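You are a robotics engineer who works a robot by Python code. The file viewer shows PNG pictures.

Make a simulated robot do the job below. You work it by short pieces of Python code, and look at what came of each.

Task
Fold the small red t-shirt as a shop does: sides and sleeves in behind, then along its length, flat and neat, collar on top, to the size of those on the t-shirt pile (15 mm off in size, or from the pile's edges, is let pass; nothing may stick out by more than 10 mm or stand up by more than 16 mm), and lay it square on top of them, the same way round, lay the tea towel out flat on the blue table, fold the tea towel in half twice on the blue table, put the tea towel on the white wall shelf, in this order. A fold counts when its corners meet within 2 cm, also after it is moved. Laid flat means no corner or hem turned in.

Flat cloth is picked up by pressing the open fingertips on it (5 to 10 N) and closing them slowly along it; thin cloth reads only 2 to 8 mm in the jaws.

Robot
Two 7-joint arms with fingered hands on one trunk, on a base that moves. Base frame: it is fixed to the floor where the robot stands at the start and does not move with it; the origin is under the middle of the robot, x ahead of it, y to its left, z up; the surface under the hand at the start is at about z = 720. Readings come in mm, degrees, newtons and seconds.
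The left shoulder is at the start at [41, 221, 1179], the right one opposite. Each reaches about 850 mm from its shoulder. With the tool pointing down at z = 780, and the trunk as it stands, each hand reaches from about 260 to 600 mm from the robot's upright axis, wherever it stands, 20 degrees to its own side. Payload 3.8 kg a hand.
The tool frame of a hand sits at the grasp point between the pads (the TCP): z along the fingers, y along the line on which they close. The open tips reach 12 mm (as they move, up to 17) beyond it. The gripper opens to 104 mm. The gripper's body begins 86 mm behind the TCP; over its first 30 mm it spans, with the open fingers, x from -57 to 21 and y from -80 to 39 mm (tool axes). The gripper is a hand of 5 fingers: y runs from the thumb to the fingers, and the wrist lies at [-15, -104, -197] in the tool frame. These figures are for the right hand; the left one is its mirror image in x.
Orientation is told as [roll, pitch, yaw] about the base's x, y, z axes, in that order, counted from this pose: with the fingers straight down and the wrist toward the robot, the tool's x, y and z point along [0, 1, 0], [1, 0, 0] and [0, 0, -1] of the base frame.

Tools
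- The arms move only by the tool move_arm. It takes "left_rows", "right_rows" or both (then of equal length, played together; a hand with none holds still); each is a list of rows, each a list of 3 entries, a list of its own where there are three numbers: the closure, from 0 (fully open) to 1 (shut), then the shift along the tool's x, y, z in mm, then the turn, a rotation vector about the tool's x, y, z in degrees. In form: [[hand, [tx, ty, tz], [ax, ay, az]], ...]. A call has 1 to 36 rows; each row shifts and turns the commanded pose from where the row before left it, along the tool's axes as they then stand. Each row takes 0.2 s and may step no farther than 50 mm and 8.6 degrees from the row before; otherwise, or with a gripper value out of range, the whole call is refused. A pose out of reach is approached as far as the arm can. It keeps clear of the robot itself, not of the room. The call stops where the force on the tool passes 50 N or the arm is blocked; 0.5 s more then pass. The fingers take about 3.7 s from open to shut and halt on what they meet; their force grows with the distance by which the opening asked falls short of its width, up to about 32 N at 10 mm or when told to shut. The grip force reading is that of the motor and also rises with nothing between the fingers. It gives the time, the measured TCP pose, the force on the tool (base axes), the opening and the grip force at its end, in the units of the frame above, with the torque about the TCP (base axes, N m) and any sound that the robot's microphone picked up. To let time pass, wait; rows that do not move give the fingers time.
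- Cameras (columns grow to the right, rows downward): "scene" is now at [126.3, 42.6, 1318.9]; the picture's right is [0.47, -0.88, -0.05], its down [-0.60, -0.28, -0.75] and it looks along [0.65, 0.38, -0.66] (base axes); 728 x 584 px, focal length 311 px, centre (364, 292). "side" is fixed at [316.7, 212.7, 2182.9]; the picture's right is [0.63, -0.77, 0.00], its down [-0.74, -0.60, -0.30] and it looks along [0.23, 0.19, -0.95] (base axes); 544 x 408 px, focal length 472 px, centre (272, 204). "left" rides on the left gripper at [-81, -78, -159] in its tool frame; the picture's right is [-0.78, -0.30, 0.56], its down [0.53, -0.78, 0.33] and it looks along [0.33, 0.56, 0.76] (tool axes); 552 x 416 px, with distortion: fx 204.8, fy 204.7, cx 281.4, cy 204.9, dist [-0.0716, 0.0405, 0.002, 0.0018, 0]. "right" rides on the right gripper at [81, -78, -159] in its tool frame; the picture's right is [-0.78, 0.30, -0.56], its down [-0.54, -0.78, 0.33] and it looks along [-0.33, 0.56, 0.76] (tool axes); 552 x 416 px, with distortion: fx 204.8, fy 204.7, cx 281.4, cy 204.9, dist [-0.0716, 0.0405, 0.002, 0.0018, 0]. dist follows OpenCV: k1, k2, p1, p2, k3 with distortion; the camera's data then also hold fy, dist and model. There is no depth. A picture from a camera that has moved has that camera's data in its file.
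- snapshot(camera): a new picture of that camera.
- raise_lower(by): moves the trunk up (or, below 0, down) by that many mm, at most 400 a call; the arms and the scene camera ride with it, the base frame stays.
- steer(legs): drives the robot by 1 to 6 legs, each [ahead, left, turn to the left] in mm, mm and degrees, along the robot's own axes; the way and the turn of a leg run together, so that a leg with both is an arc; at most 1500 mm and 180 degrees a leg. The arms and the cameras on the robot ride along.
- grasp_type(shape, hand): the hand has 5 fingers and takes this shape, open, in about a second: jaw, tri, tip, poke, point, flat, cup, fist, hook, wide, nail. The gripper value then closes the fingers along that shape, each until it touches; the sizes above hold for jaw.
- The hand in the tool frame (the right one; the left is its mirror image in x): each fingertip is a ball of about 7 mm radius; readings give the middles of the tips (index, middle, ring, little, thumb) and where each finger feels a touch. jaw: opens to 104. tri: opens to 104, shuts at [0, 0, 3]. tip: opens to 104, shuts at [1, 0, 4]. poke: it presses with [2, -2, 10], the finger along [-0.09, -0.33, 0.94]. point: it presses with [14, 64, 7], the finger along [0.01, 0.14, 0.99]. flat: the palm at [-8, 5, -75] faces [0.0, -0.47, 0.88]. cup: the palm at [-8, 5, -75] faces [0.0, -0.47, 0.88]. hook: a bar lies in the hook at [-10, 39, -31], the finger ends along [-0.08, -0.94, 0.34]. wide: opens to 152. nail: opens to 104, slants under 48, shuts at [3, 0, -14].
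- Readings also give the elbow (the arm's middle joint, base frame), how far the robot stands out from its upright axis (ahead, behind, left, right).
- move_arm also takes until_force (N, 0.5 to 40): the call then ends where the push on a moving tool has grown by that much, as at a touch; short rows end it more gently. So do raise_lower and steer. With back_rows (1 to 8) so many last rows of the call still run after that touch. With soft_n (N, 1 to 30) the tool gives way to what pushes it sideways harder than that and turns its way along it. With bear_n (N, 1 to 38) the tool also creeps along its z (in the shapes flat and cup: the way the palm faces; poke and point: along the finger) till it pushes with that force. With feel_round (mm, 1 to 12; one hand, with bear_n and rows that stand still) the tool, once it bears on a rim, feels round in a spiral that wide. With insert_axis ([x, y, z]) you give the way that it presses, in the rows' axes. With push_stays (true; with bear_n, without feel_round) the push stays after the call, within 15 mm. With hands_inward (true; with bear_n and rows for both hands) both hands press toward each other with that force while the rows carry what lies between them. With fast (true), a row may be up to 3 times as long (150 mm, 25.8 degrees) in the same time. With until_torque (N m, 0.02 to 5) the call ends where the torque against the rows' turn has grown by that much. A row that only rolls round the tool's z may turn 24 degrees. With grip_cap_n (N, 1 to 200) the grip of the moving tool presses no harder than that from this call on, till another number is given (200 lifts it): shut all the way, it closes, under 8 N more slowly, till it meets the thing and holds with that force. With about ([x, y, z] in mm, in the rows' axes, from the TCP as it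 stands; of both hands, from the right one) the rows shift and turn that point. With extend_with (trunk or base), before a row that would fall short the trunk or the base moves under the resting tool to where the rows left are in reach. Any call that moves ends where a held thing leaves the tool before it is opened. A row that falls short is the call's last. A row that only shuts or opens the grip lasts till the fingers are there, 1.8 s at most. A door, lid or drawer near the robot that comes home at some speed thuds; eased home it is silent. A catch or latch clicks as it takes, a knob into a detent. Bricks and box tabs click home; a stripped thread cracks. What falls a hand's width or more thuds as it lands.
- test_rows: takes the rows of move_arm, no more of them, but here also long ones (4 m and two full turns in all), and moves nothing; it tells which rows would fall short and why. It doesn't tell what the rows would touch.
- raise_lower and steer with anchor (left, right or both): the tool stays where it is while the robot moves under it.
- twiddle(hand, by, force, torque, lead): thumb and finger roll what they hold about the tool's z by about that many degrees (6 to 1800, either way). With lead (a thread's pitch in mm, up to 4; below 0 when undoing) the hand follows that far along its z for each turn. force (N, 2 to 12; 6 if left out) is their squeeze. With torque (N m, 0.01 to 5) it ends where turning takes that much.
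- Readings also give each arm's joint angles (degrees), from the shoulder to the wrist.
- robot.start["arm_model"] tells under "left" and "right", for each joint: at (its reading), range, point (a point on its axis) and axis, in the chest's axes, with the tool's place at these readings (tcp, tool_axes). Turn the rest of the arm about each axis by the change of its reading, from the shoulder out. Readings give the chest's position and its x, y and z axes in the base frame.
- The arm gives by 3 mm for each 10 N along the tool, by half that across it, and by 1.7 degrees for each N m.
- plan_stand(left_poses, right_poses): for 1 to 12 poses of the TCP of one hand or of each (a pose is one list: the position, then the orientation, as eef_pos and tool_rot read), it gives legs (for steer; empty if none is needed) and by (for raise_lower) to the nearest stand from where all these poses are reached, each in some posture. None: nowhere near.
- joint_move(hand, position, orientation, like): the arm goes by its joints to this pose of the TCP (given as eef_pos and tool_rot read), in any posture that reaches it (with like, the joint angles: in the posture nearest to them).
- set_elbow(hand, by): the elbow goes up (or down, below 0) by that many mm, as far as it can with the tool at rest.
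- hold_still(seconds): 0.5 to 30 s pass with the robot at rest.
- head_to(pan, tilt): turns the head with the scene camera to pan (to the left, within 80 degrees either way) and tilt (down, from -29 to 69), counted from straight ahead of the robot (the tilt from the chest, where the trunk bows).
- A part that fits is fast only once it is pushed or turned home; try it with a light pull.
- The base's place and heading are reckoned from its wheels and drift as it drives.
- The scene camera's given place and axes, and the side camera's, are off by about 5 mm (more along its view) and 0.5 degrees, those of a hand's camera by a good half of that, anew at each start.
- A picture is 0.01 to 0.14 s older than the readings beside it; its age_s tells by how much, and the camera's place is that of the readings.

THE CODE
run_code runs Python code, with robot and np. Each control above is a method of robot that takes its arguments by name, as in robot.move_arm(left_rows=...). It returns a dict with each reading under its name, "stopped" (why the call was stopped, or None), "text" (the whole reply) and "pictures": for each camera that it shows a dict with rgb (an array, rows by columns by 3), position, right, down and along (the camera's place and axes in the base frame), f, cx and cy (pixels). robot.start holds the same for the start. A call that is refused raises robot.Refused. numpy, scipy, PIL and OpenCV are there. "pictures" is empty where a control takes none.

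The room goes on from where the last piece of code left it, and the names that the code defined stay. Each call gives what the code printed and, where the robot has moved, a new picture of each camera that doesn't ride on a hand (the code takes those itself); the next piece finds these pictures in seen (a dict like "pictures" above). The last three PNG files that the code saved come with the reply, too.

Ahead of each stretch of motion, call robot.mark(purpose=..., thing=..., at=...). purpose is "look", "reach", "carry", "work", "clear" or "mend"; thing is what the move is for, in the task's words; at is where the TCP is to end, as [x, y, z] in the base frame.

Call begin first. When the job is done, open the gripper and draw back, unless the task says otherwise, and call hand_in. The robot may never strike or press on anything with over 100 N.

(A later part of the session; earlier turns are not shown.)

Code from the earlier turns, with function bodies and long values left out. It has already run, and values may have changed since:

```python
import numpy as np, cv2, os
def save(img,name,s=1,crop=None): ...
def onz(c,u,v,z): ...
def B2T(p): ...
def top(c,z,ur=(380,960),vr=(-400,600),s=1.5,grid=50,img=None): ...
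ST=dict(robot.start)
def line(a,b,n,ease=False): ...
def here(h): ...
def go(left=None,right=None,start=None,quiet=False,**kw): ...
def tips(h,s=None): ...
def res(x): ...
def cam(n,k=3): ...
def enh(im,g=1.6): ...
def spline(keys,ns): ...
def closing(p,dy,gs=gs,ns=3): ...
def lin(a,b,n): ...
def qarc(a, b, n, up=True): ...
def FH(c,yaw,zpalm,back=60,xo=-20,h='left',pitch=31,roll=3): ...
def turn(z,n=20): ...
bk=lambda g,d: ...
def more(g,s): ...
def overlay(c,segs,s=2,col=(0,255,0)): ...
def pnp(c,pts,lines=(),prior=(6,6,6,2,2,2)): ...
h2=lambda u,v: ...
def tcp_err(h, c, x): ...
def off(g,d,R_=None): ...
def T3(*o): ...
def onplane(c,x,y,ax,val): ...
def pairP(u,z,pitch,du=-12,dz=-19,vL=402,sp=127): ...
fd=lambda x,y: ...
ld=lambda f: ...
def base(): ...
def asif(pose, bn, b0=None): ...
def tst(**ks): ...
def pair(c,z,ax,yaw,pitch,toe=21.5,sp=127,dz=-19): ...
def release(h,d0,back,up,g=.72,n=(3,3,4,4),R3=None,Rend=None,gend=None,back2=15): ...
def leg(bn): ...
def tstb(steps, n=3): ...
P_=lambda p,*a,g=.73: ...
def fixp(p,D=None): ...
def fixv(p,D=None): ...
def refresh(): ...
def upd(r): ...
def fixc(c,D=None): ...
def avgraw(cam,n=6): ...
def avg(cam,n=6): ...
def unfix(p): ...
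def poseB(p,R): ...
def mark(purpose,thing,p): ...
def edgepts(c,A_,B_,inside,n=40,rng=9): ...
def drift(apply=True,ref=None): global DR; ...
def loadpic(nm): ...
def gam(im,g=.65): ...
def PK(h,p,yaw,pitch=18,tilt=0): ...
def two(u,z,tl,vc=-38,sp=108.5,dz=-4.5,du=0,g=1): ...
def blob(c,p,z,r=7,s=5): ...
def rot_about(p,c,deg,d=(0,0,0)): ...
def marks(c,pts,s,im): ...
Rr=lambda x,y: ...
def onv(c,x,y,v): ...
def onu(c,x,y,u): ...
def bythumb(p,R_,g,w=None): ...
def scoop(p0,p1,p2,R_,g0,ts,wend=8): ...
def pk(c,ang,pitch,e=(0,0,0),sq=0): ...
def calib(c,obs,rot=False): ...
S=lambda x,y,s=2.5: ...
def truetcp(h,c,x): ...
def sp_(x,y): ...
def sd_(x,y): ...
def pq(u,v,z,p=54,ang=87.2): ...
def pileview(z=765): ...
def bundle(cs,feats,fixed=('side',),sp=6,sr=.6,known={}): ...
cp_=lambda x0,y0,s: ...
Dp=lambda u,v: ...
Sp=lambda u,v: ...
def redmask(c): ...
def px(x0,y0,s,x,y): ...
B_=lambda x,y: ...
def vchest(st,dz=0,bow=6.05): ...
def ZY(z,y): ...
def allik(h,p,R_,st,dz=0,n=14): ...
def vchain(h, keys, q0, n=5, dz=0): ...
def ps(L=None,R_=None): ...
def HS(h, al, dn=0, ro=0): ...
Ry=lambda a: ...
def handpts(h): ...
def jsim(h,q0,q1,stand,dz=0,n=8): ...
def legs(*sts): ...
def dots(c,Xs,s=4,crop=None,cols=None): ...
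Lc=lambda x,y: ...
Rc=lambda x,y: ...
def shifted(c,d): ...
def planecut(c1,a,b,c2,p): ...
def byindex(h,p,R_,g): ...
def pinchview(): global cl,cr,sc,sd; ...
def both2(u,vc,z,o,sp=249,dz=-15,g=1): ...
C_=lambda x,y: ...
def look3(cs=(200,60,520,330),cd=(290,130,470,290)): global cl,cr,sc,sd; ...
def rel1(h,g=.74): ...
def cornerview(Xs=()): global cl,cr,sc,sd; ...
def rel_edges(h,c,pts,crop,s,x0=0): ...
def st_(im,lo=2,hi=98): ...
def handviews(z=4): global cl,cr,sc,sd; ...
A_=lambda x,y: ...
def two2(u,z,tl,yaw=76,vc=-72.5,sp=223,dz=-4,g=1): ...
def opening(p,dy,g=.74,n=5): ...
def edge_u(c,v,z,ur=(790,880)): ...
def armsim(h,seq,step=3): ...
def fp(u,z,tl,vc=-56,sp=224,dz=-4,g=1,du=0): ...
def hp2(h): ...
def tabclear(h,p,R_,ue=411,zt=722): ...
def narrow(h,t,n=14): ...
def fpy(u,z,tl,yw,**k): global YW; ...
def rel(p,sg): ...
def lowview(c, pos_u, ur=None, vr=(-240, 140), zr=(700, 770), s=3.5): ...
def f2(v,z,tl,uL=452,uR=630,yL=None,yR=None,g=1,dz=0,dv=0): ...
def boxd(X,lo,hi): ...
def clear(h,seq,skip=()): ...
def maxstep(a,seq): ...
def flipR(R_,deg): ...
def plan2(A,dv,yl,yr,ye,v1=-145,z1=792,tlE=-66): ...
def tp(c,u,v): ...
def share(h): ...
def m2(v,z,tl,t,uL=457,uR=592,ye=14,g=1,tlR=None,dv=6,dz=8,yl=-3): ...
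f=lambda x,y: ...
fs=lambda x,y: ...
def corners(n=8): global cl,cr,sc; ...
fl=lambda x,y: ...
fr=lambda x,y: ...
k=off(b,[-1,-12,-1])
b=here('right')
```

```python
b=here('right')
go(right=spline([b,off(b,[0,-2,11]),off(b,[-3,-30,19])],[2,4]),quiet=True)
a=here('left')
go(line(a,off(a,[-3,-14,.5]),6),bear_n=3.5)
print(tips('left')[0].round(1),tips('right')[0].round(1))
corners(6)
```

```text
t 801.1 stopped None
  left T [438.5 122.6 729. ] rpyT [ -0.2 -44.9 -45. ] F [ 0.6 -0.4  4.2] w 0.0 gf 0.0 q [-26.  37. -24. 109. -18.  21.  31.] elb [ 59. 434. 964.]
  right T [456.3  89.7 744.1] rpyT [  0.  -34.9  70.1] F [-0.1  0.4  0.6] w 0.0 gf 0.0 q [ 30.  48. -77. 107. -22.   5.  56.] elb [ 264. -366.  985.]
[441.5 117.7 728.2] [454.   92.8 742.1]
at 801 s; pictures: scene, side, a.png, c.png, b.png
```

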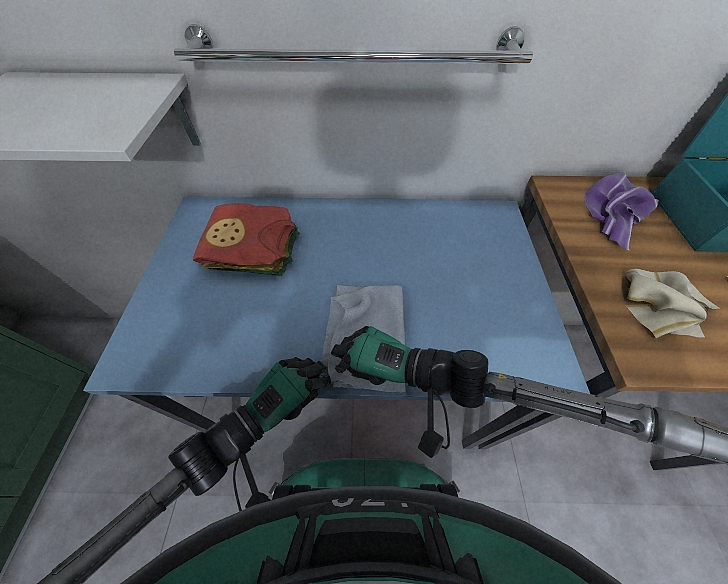

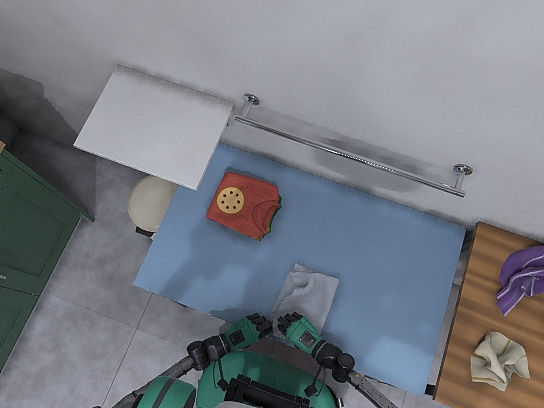

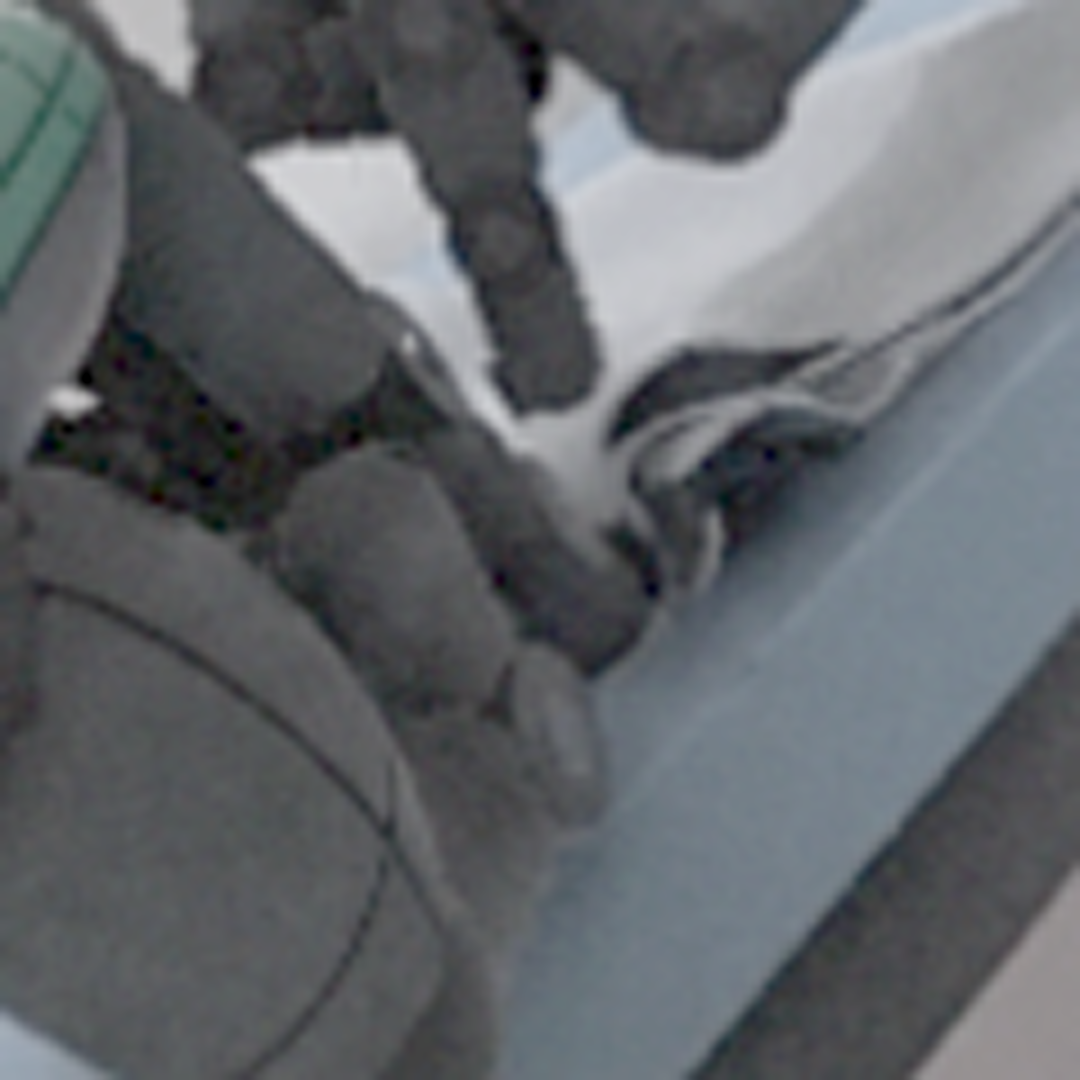

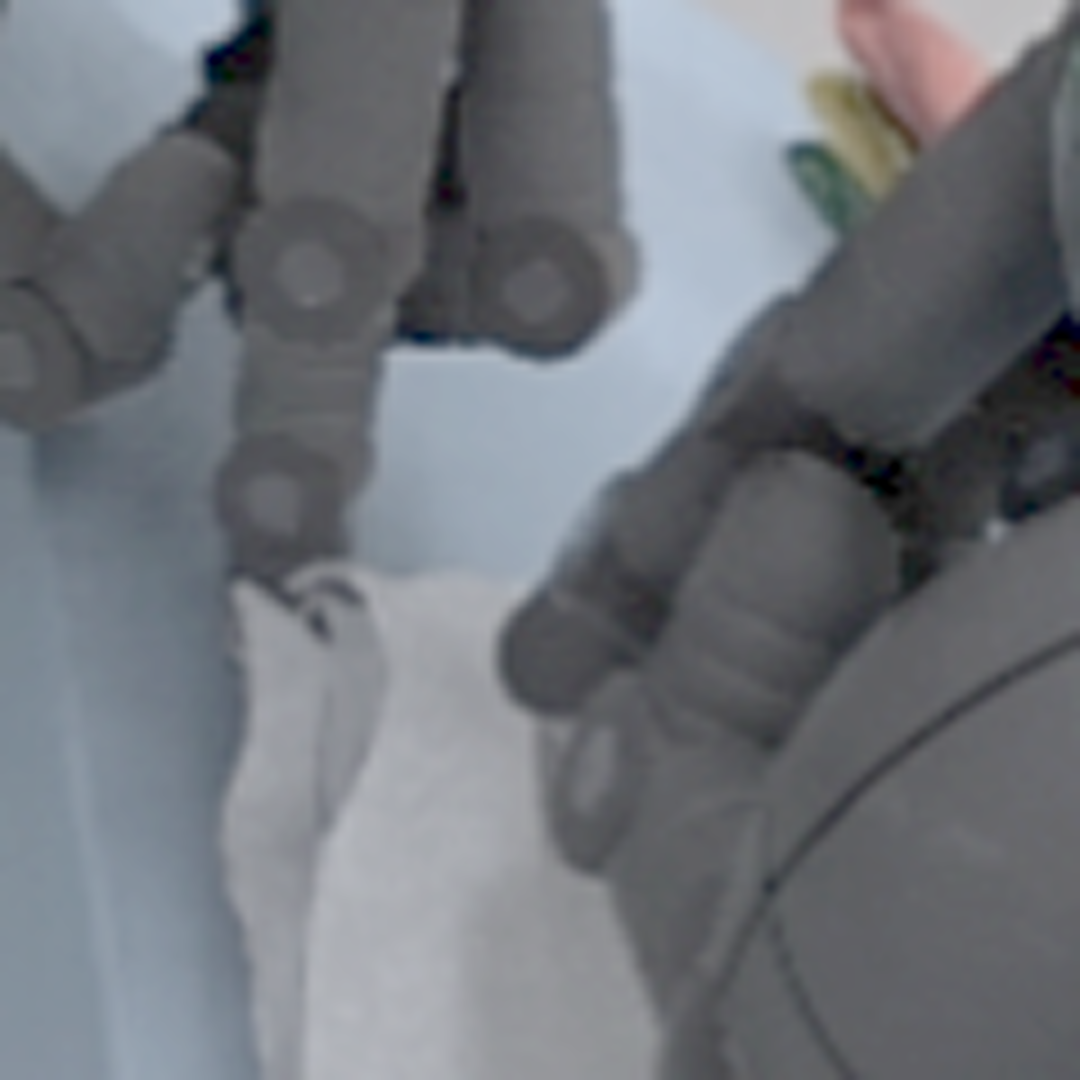

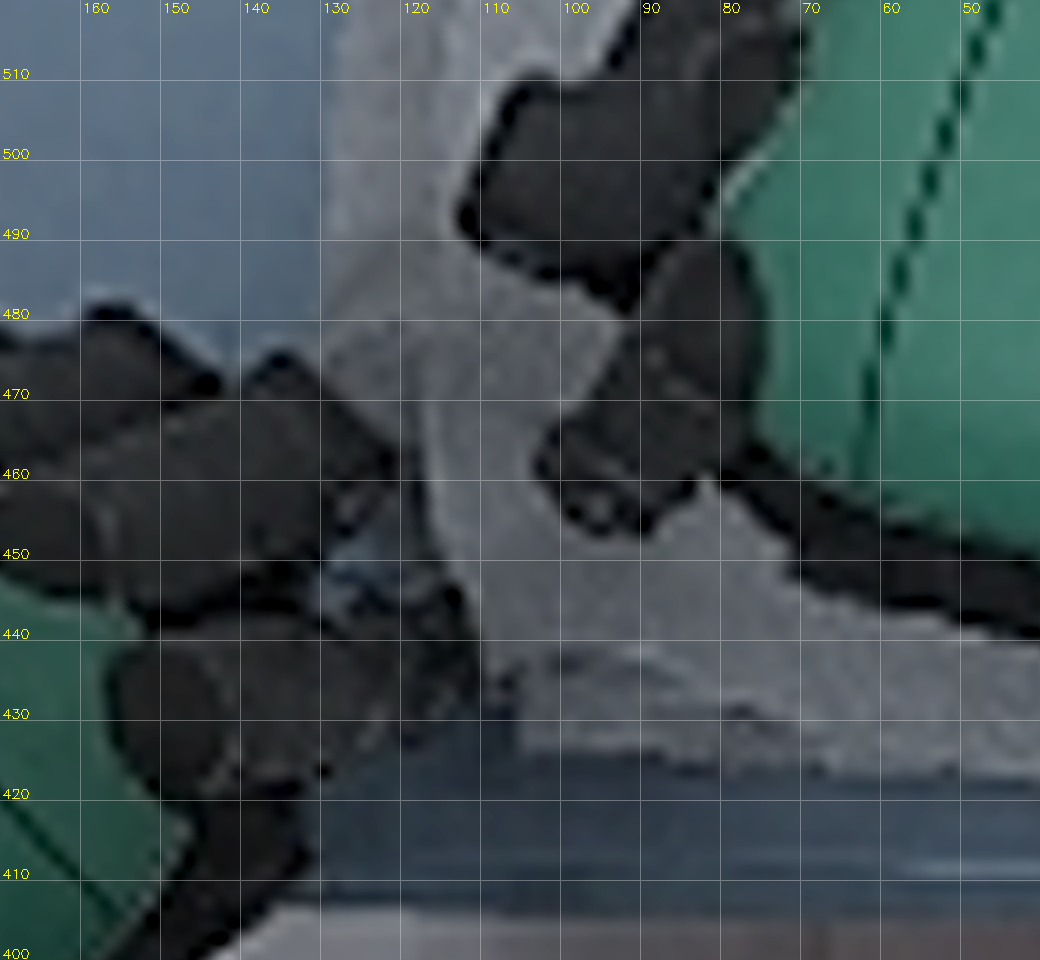

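```python
b=here('right');t0=tips('right')[0]
k=lambda p:off(b,np.array(p)-t0)
go(right=spline([b,k([453,106,742]),k([453,105,732]),k([453,102,723.5])],[3,3,3]),quiet=True)
b=here('right');go(right=[b]*3,bear_n=3.5,push_stays=True)
print(tips('left')[0].round(1),tips('right')[0].round(1))
corners(6)
```

```text
t 804.2 stopped None
  left T [438.5 122.3 729.1] rpyT [ -0.2 -44.9 -45. ] F [ 1.  -1.4  3.7] w 0.0 gf 0.1 q [-26.  37. -24. 109. -18.  21.  31.] elb [ 60. 434. 964.]
  right T [454.9  98.6 725.9] rpyT [  0.1 -35.   70.1] F [-0.4  1.   3.2] w 0.0 gf 0.0 q [ 27.  44. -76. 103. -22.   6.  54.] elb [ 261. -353.  972.]
[441.5 117.4 728.3] [454.  103.1 723.5]
at 804 s; pictures: scene, side, a.png, c.png, b.png
```

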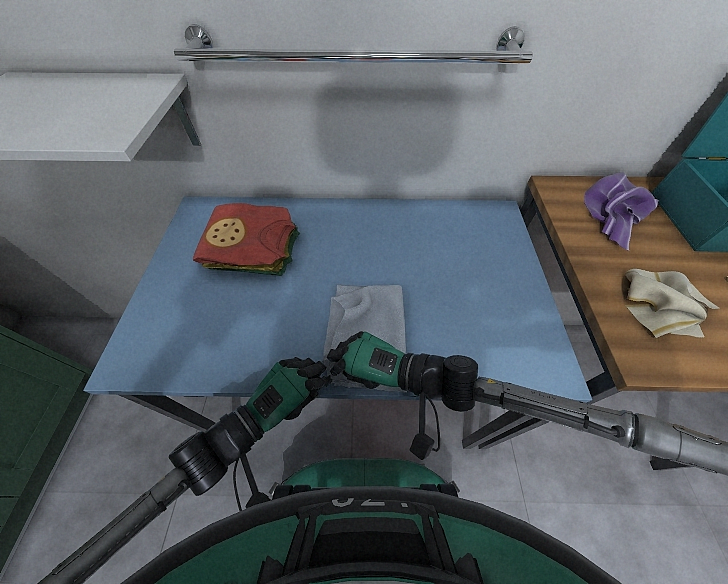

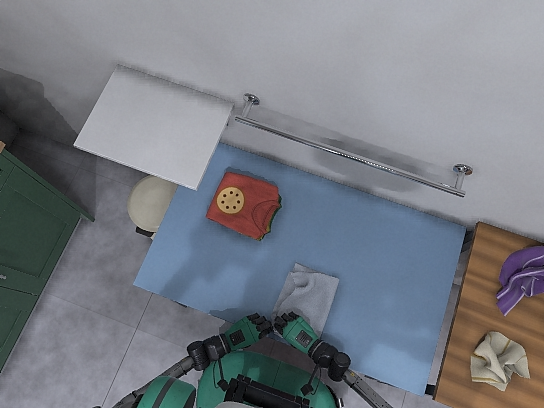

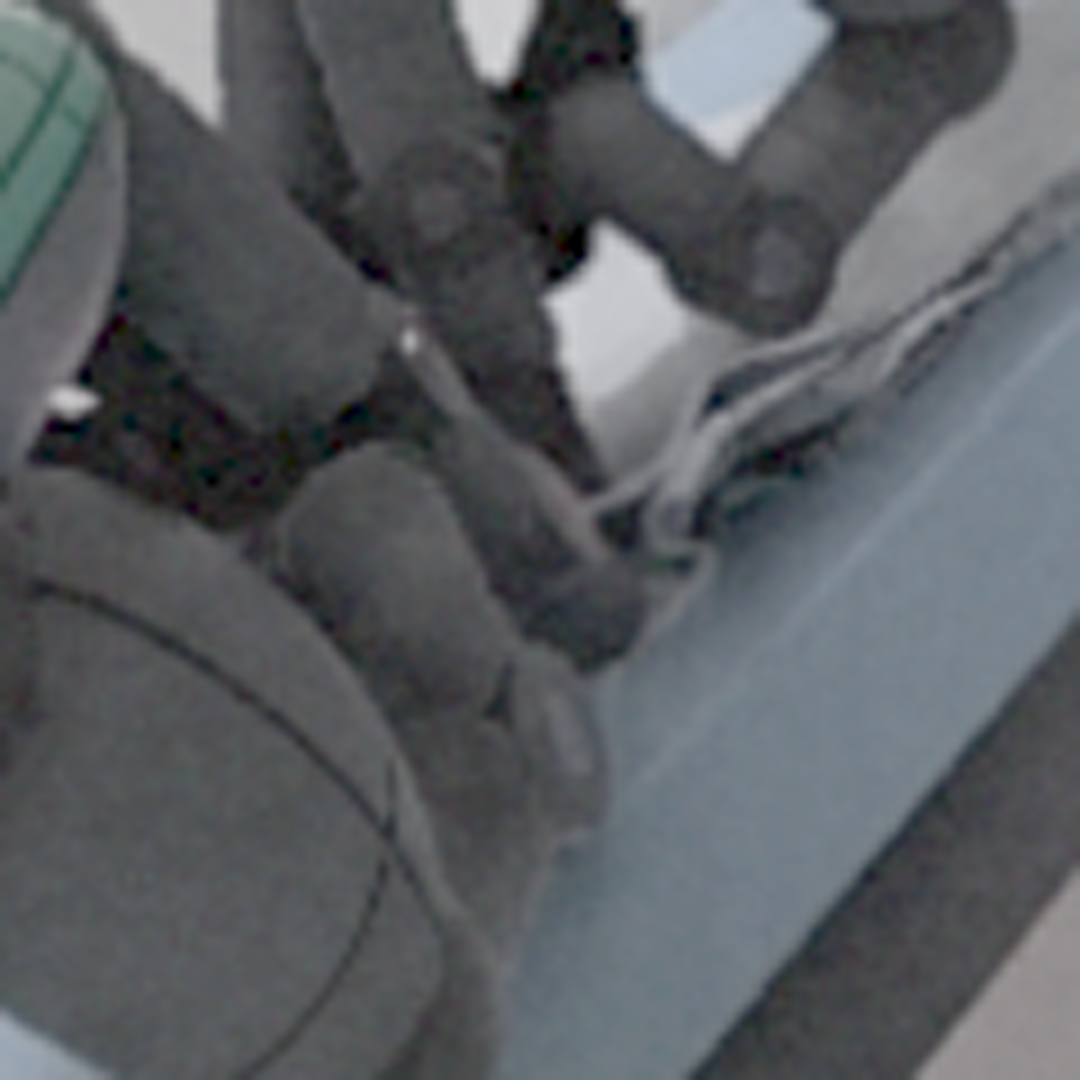

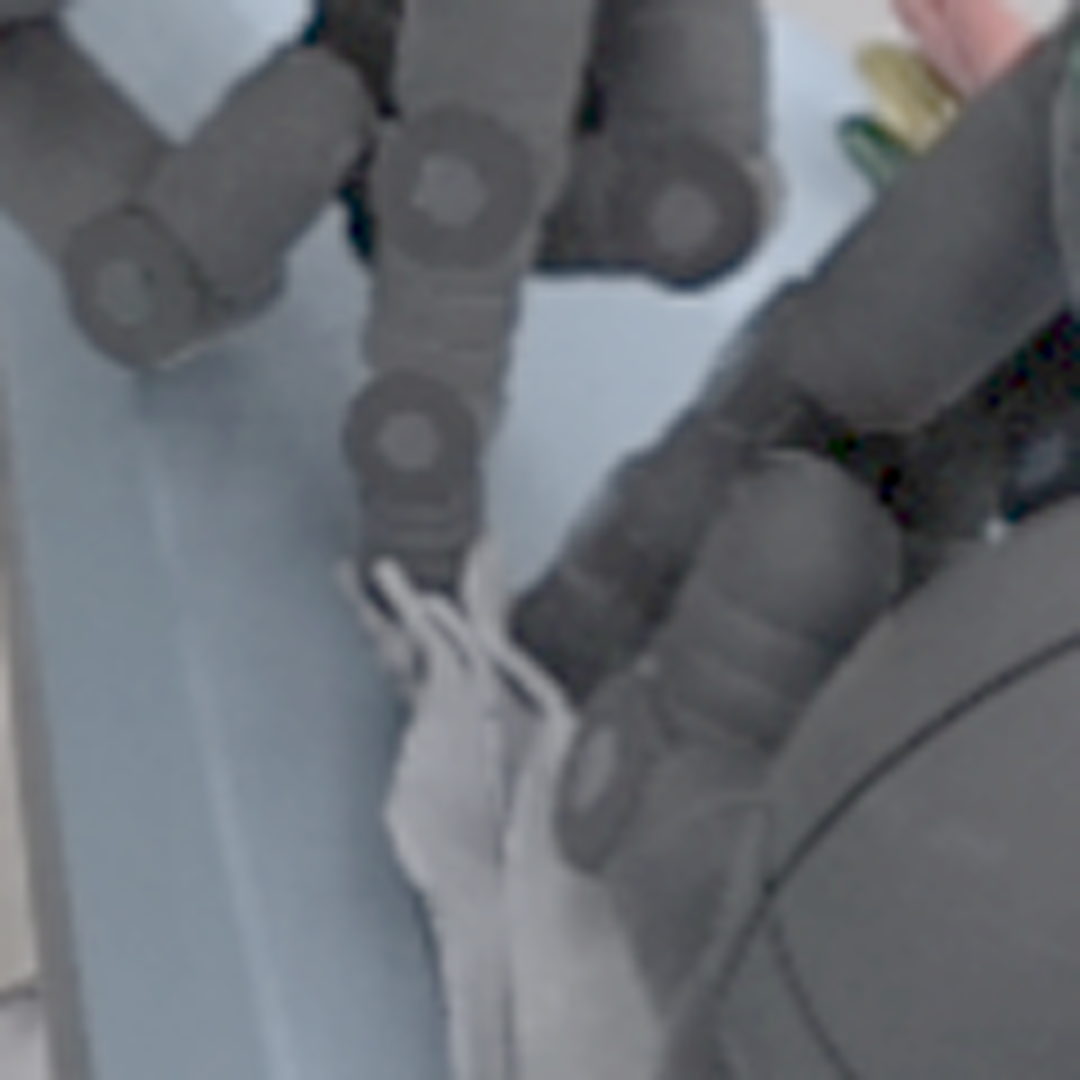

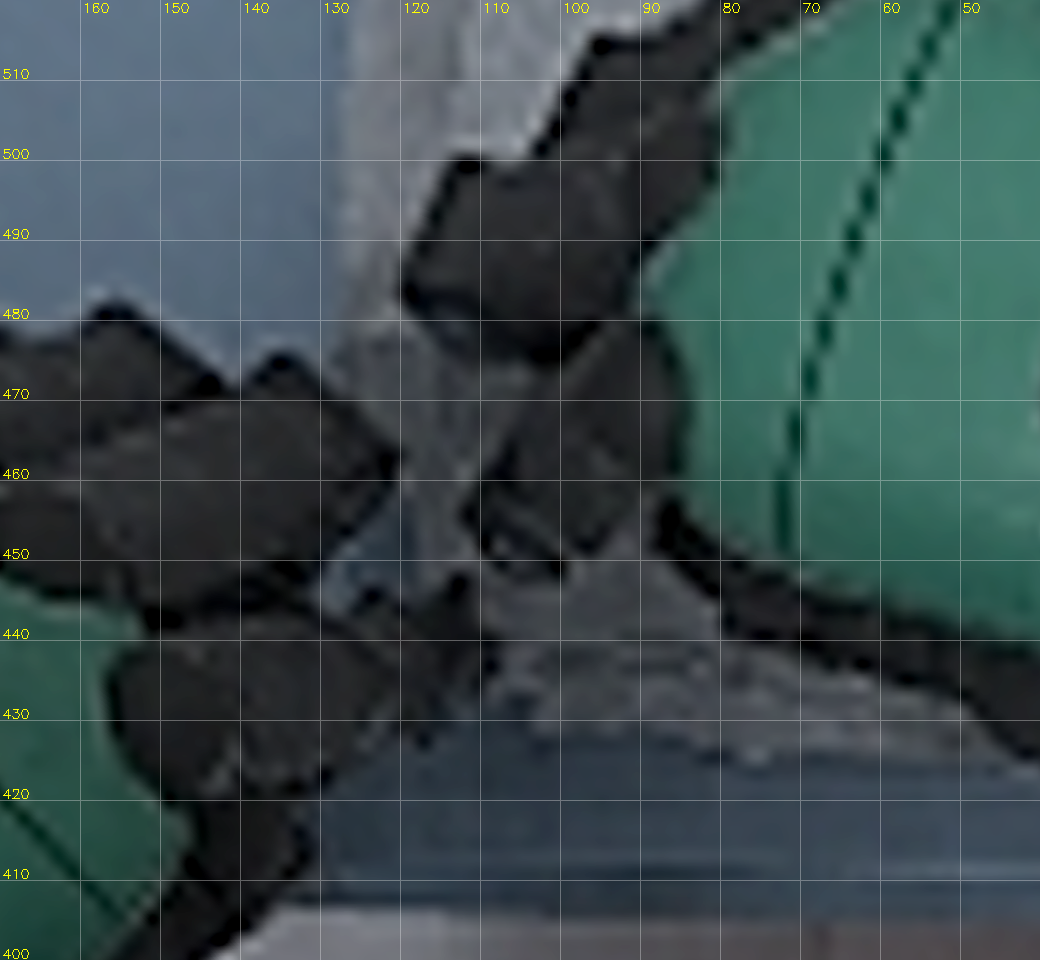

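```python
a=here('left')
go(spline([a,off(a,[-1,2,8]),off(a,[-4,8,18])],[2,2]))
corners(8)
```

```text
t 805.5 stopped None
  left T [434.3 130.  746.3] rpyT [ -0.2 -44.8 -45. ] F [ 1.  -1.6  0.2] w 0.0 gf 0.0 q [-29.  39. -22. 113. -17.  19.  31.] elb [ 53. 446. 976.]
  right T [455.4  98.8 726.7] rpyT [  0.1 -35.   70.1] F [-0.   1.7  4.3] w 0.0 gf 0.0 q [ 27.  44. -76. 104. -22.   6.  54.] elb [ 261. -353.  972.]
at 806 s; pictures: scene, side, a.png, c.png, b.png
```

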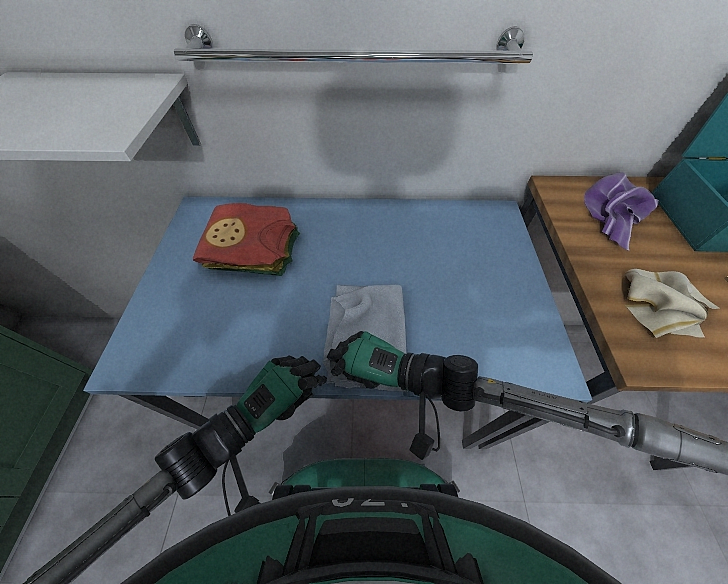

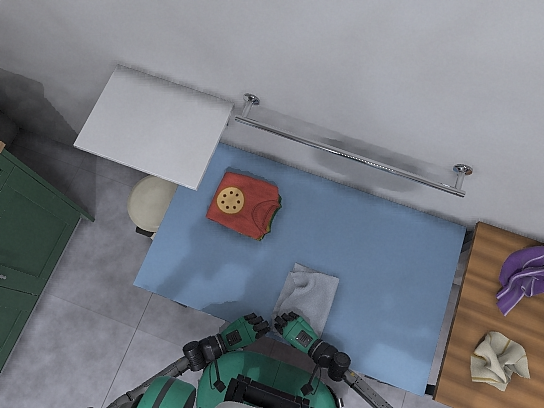

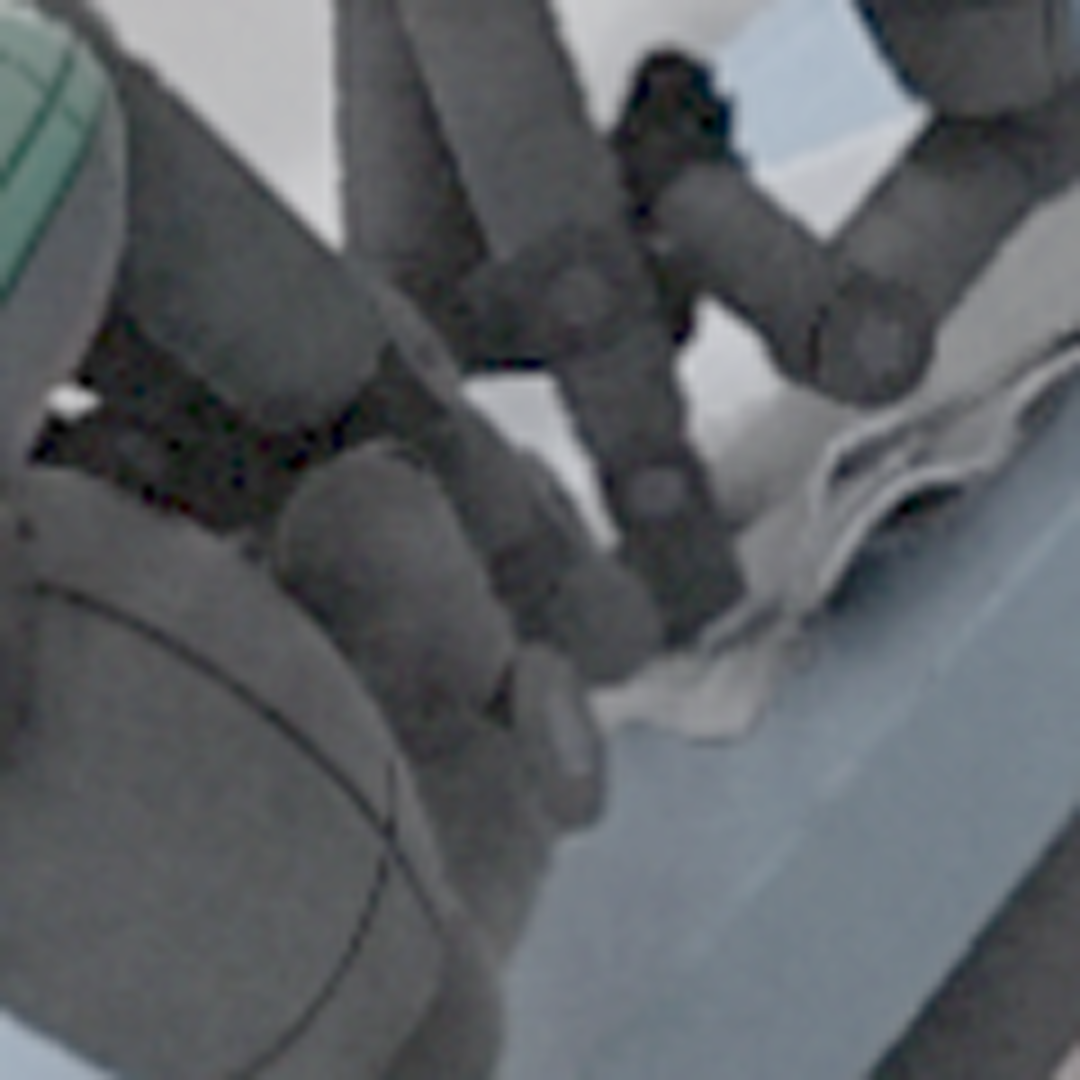

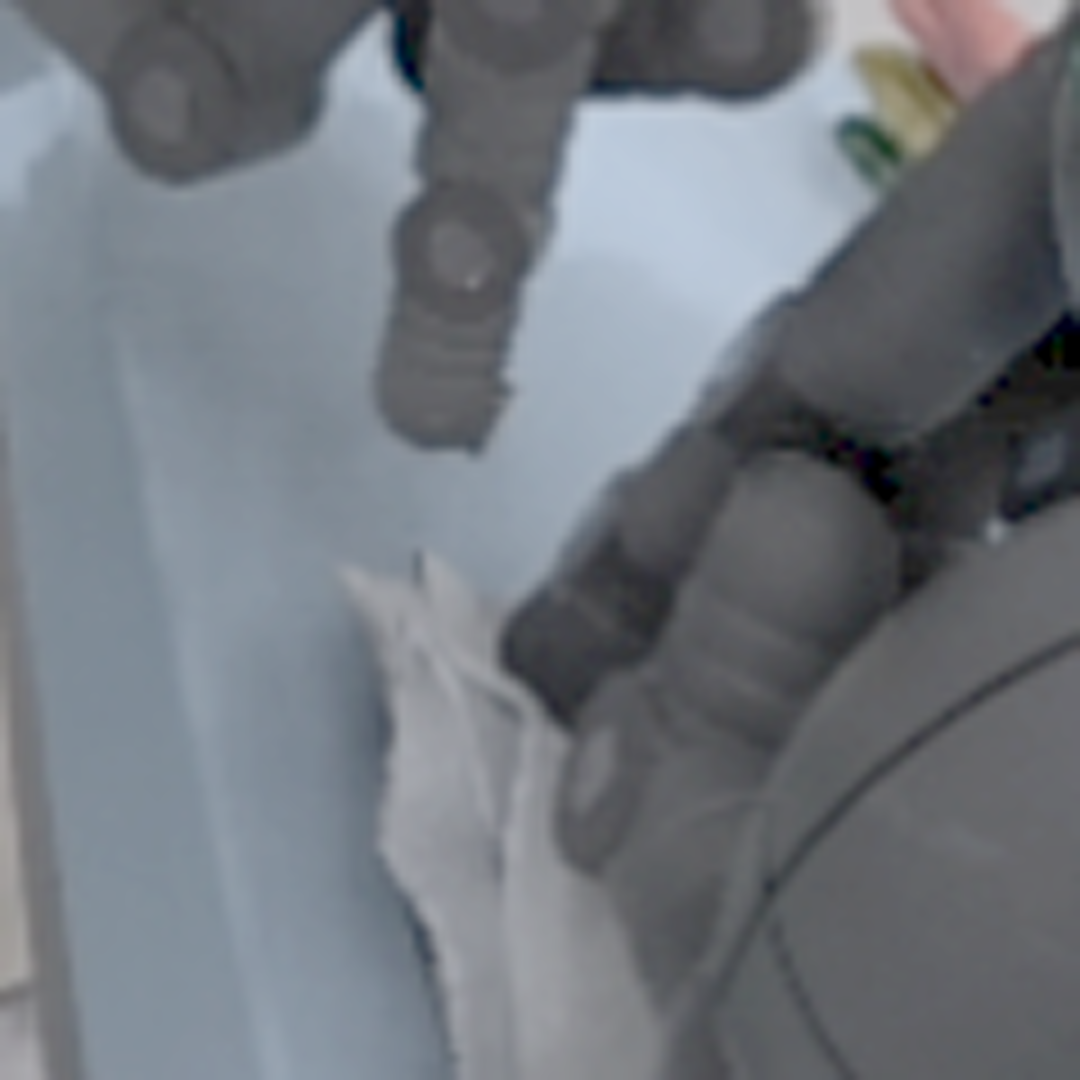

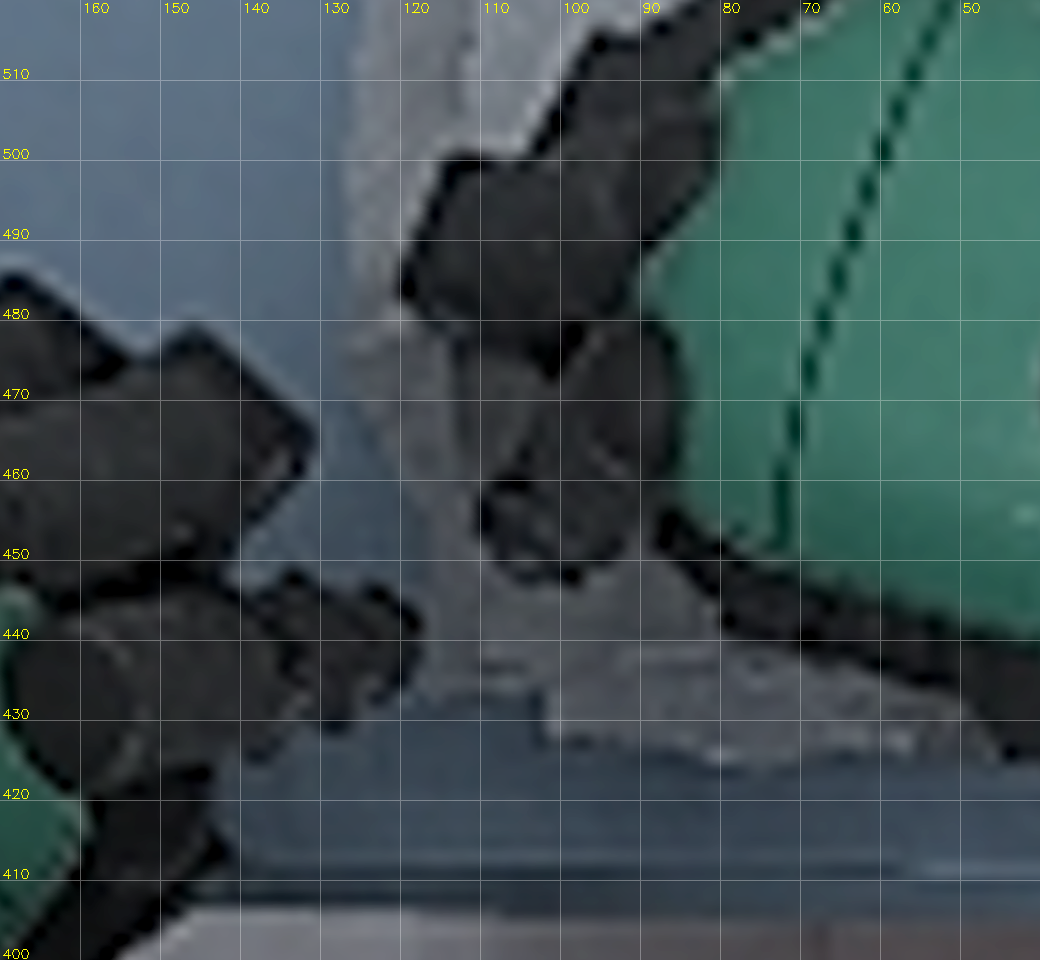

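```python
a=here('left');t0=tips('left')[0]
k=lambda p:off(a,np.array(p)-t0)
go(spline([a,k([438,110,745]),k([438,108.5,732])],[3,3]),quiet=True)
a=here('left');go([a]*3,bear_n=5,push_stays=True,quiet=True);print(tips('left')[0].round(1),B2T(ST['left_force']).round(1))
b=here('right');t0=tips('right')[0];z=t0[2]-7
ks=[b,PK('right',[449,85,z],70,33),PK('right',[440,45,z],68,28),PK('right',[436,-10,z],66,22)]
go(right=spline(ks,[4,6,7]),bear_n=2.2)
print(tips('left')[0].round(1),tips('right')[0].round(1))
cl=avg('left',6);cr=avg('right',6);sc=cam('scene',6)
save(gam(enh(cl['rgb'])),'a.png',6,(230,120,420,290));save(gam(enh(cr['rgb'])),'c.png',6,(170,110,340,310))
save(enh(top(sc,728,(400,680),(-70,160),4,20),1.2),'b.png')
```

```text
[437.2 109.4 731.6] [ 0.3 -1.   3.9]
t 812.1 stopped None
  left T [439.1 111.5 729. ] rpyT [ -0.2 -44.9 -45. ] F [-0.5 -0.6  4.7] w 0.0 gf 0.1 q [-25.  36. -26. 109. -18.  20.  30.] elb [ 61. 429. 959.]
  right T [438.4 -10.7 727.5] rpyT [ -0.2 -22.   66.1] F [-0.3  0.6  2.3] w 0.0 gf 0.2 q [ 41.  63. -91. 117. -17.  -2.  58.] elb [ 262. -419. 1055.]
[438.7 108.1 727.9] [431.4 -16.4 725.7]
at 812 s; pictures: scene, side, a.png, c.png, b.png
```

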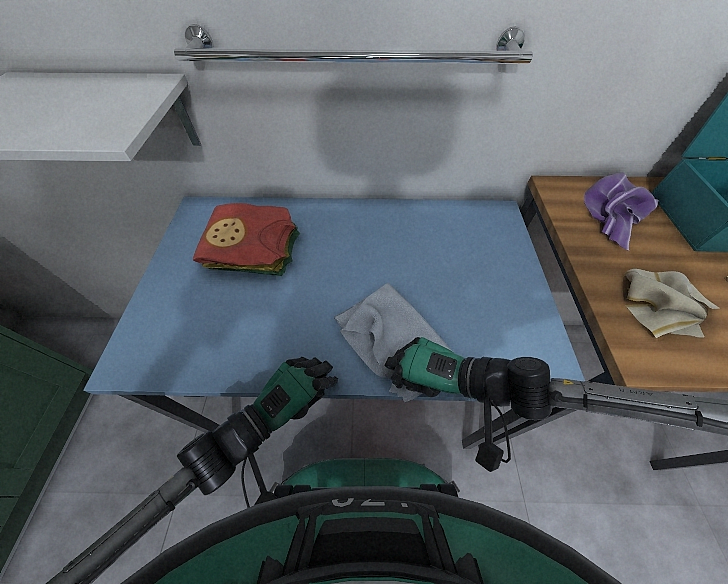

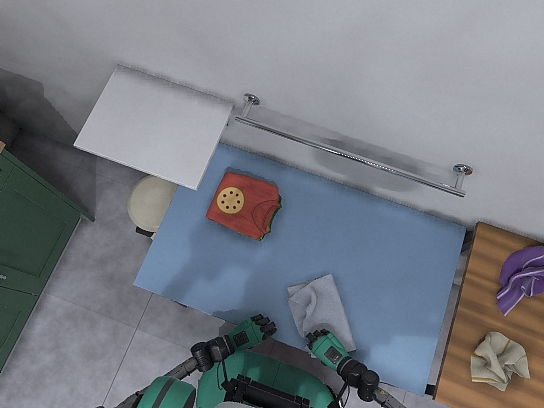

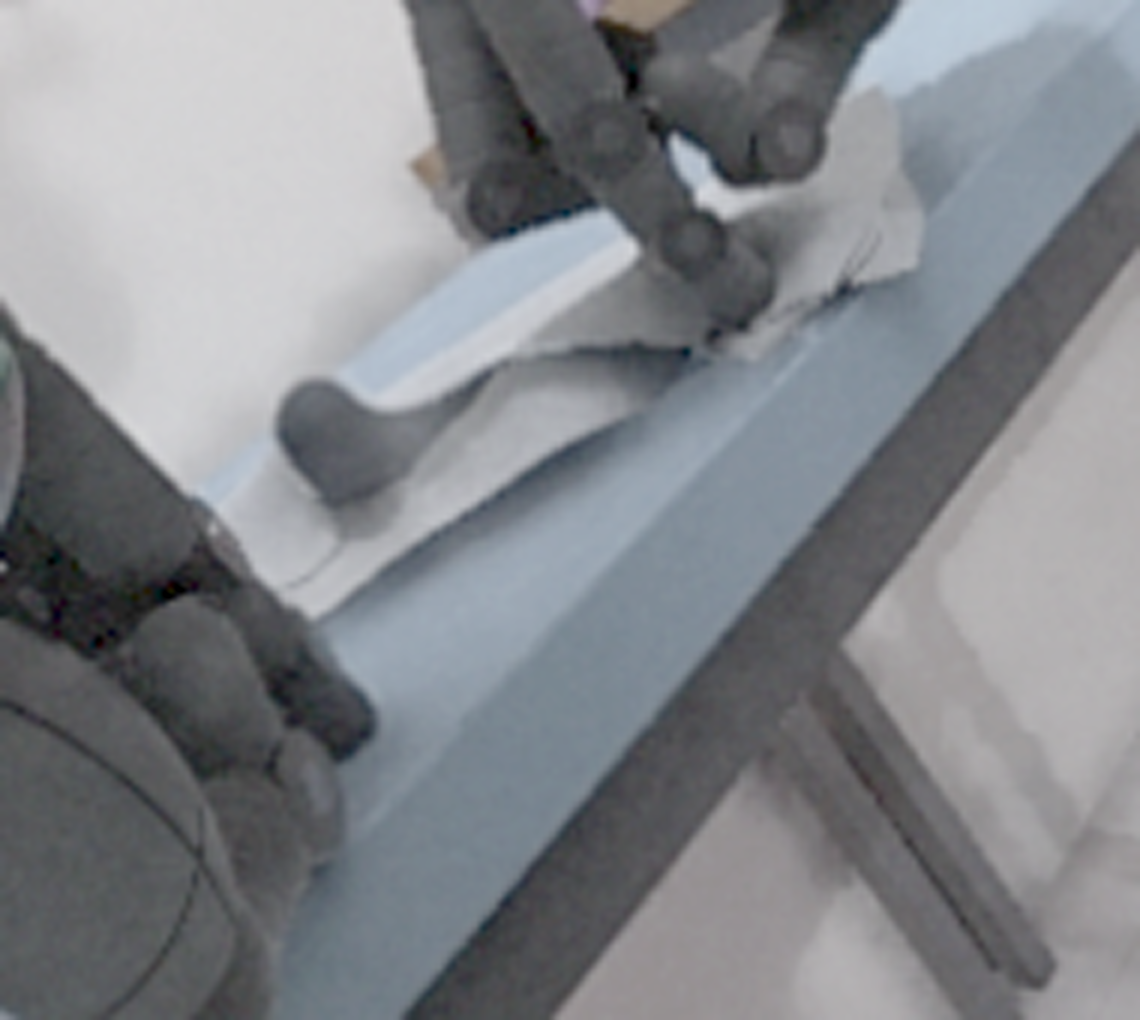

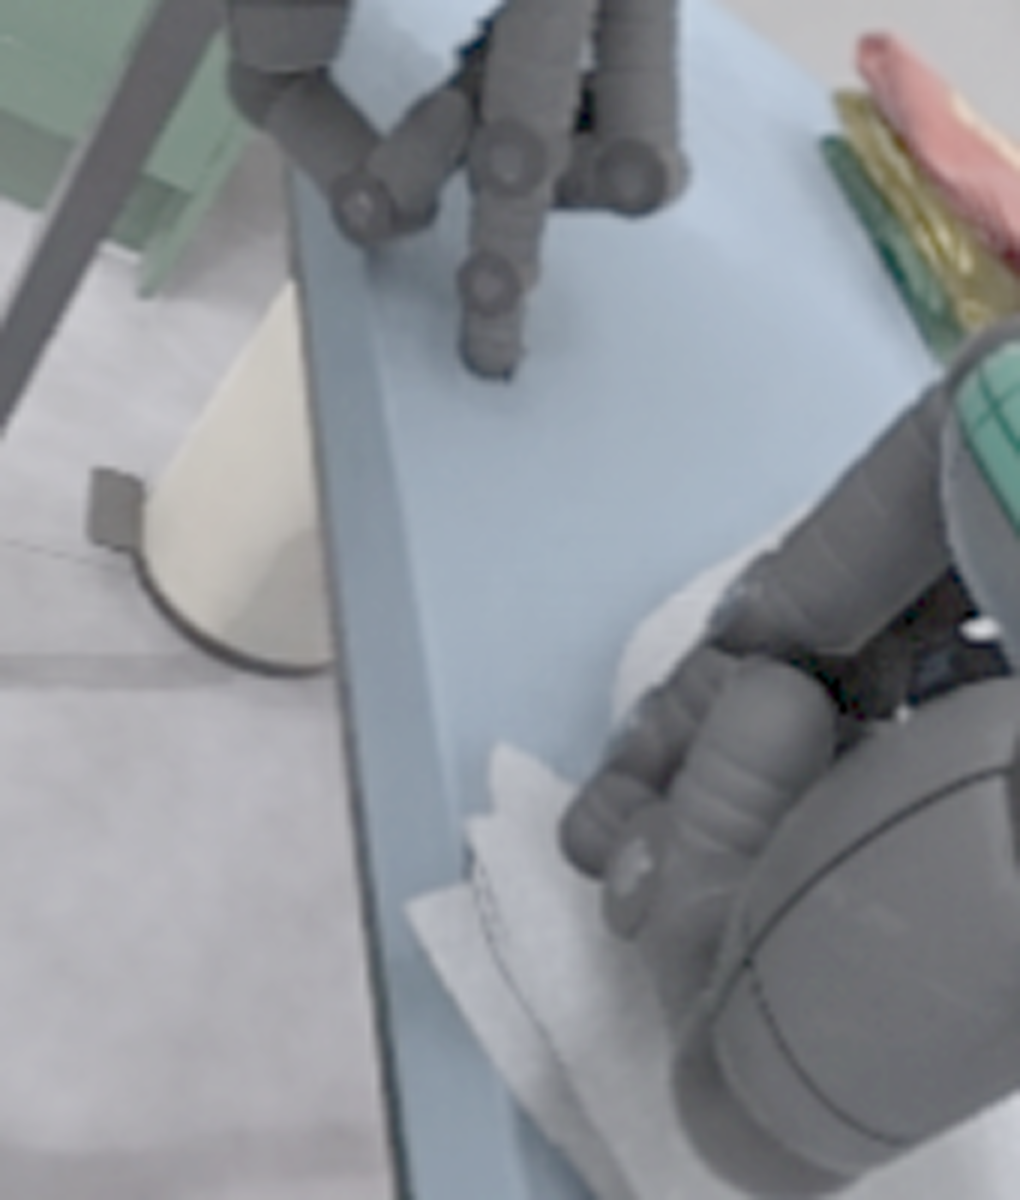

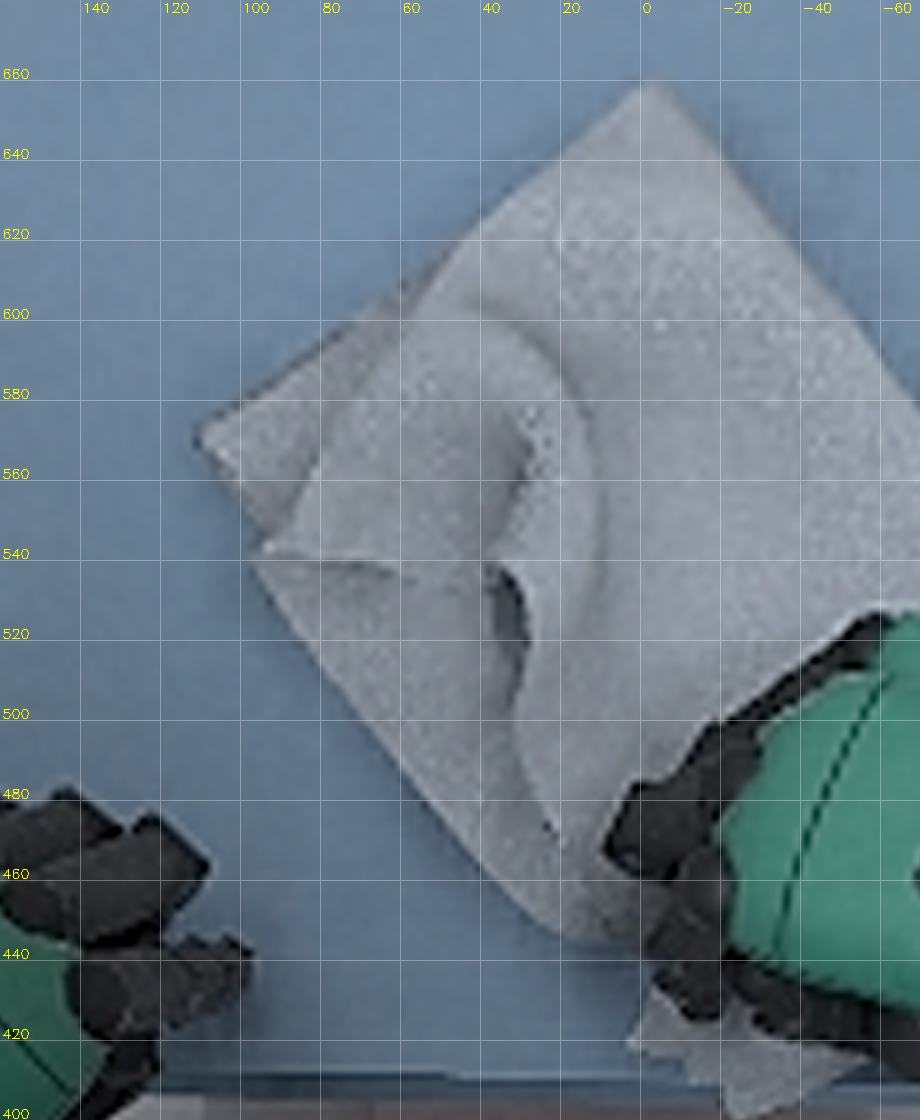

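```python
cl=avg('left',12);cr=avg('right',12);sc=cam('scene',12);sd=cam('side',12)
save(gam(enh(cl['rgb'])),'a.png',14,(320,125,400,195));save(gam(enh(cr['rgb'])),'c.png',12,(220,215,300,315))
save(np.hstack([enh(top(c,728,(380,680),(-160,130),2.6,20),1.2) for c in (sc,sd)]),'b.png')
fr=lambda x,y:(cr,*px(170,110,6,x,y))
for n,p in [('L3',(505,743)),('L4',(470,820)),('L2',(408,905))]: print(n,[B2T(onz(*fr(*p),z)).round(1) for z in (715,720,725)])
```

```text
L3 [array([422.1,   3.2, 715. ]), array([ 4.178e+02, -7.000e-01,  7.200e+02]), array([413.6,  -4.6, 725. ])]
L4 [array([412.4, -12.1, 715. ]), array([408.5, -15.5, 720. ]), array([404.6, -18.8, 725. ])]
L2 [array([399.5, -26.9, 715. ]), array([396.1, -29.7, 720. ]), array([392.7, -32.5, 725. ])]
at 812 s; pictures: a.png, c.png, b.png
```

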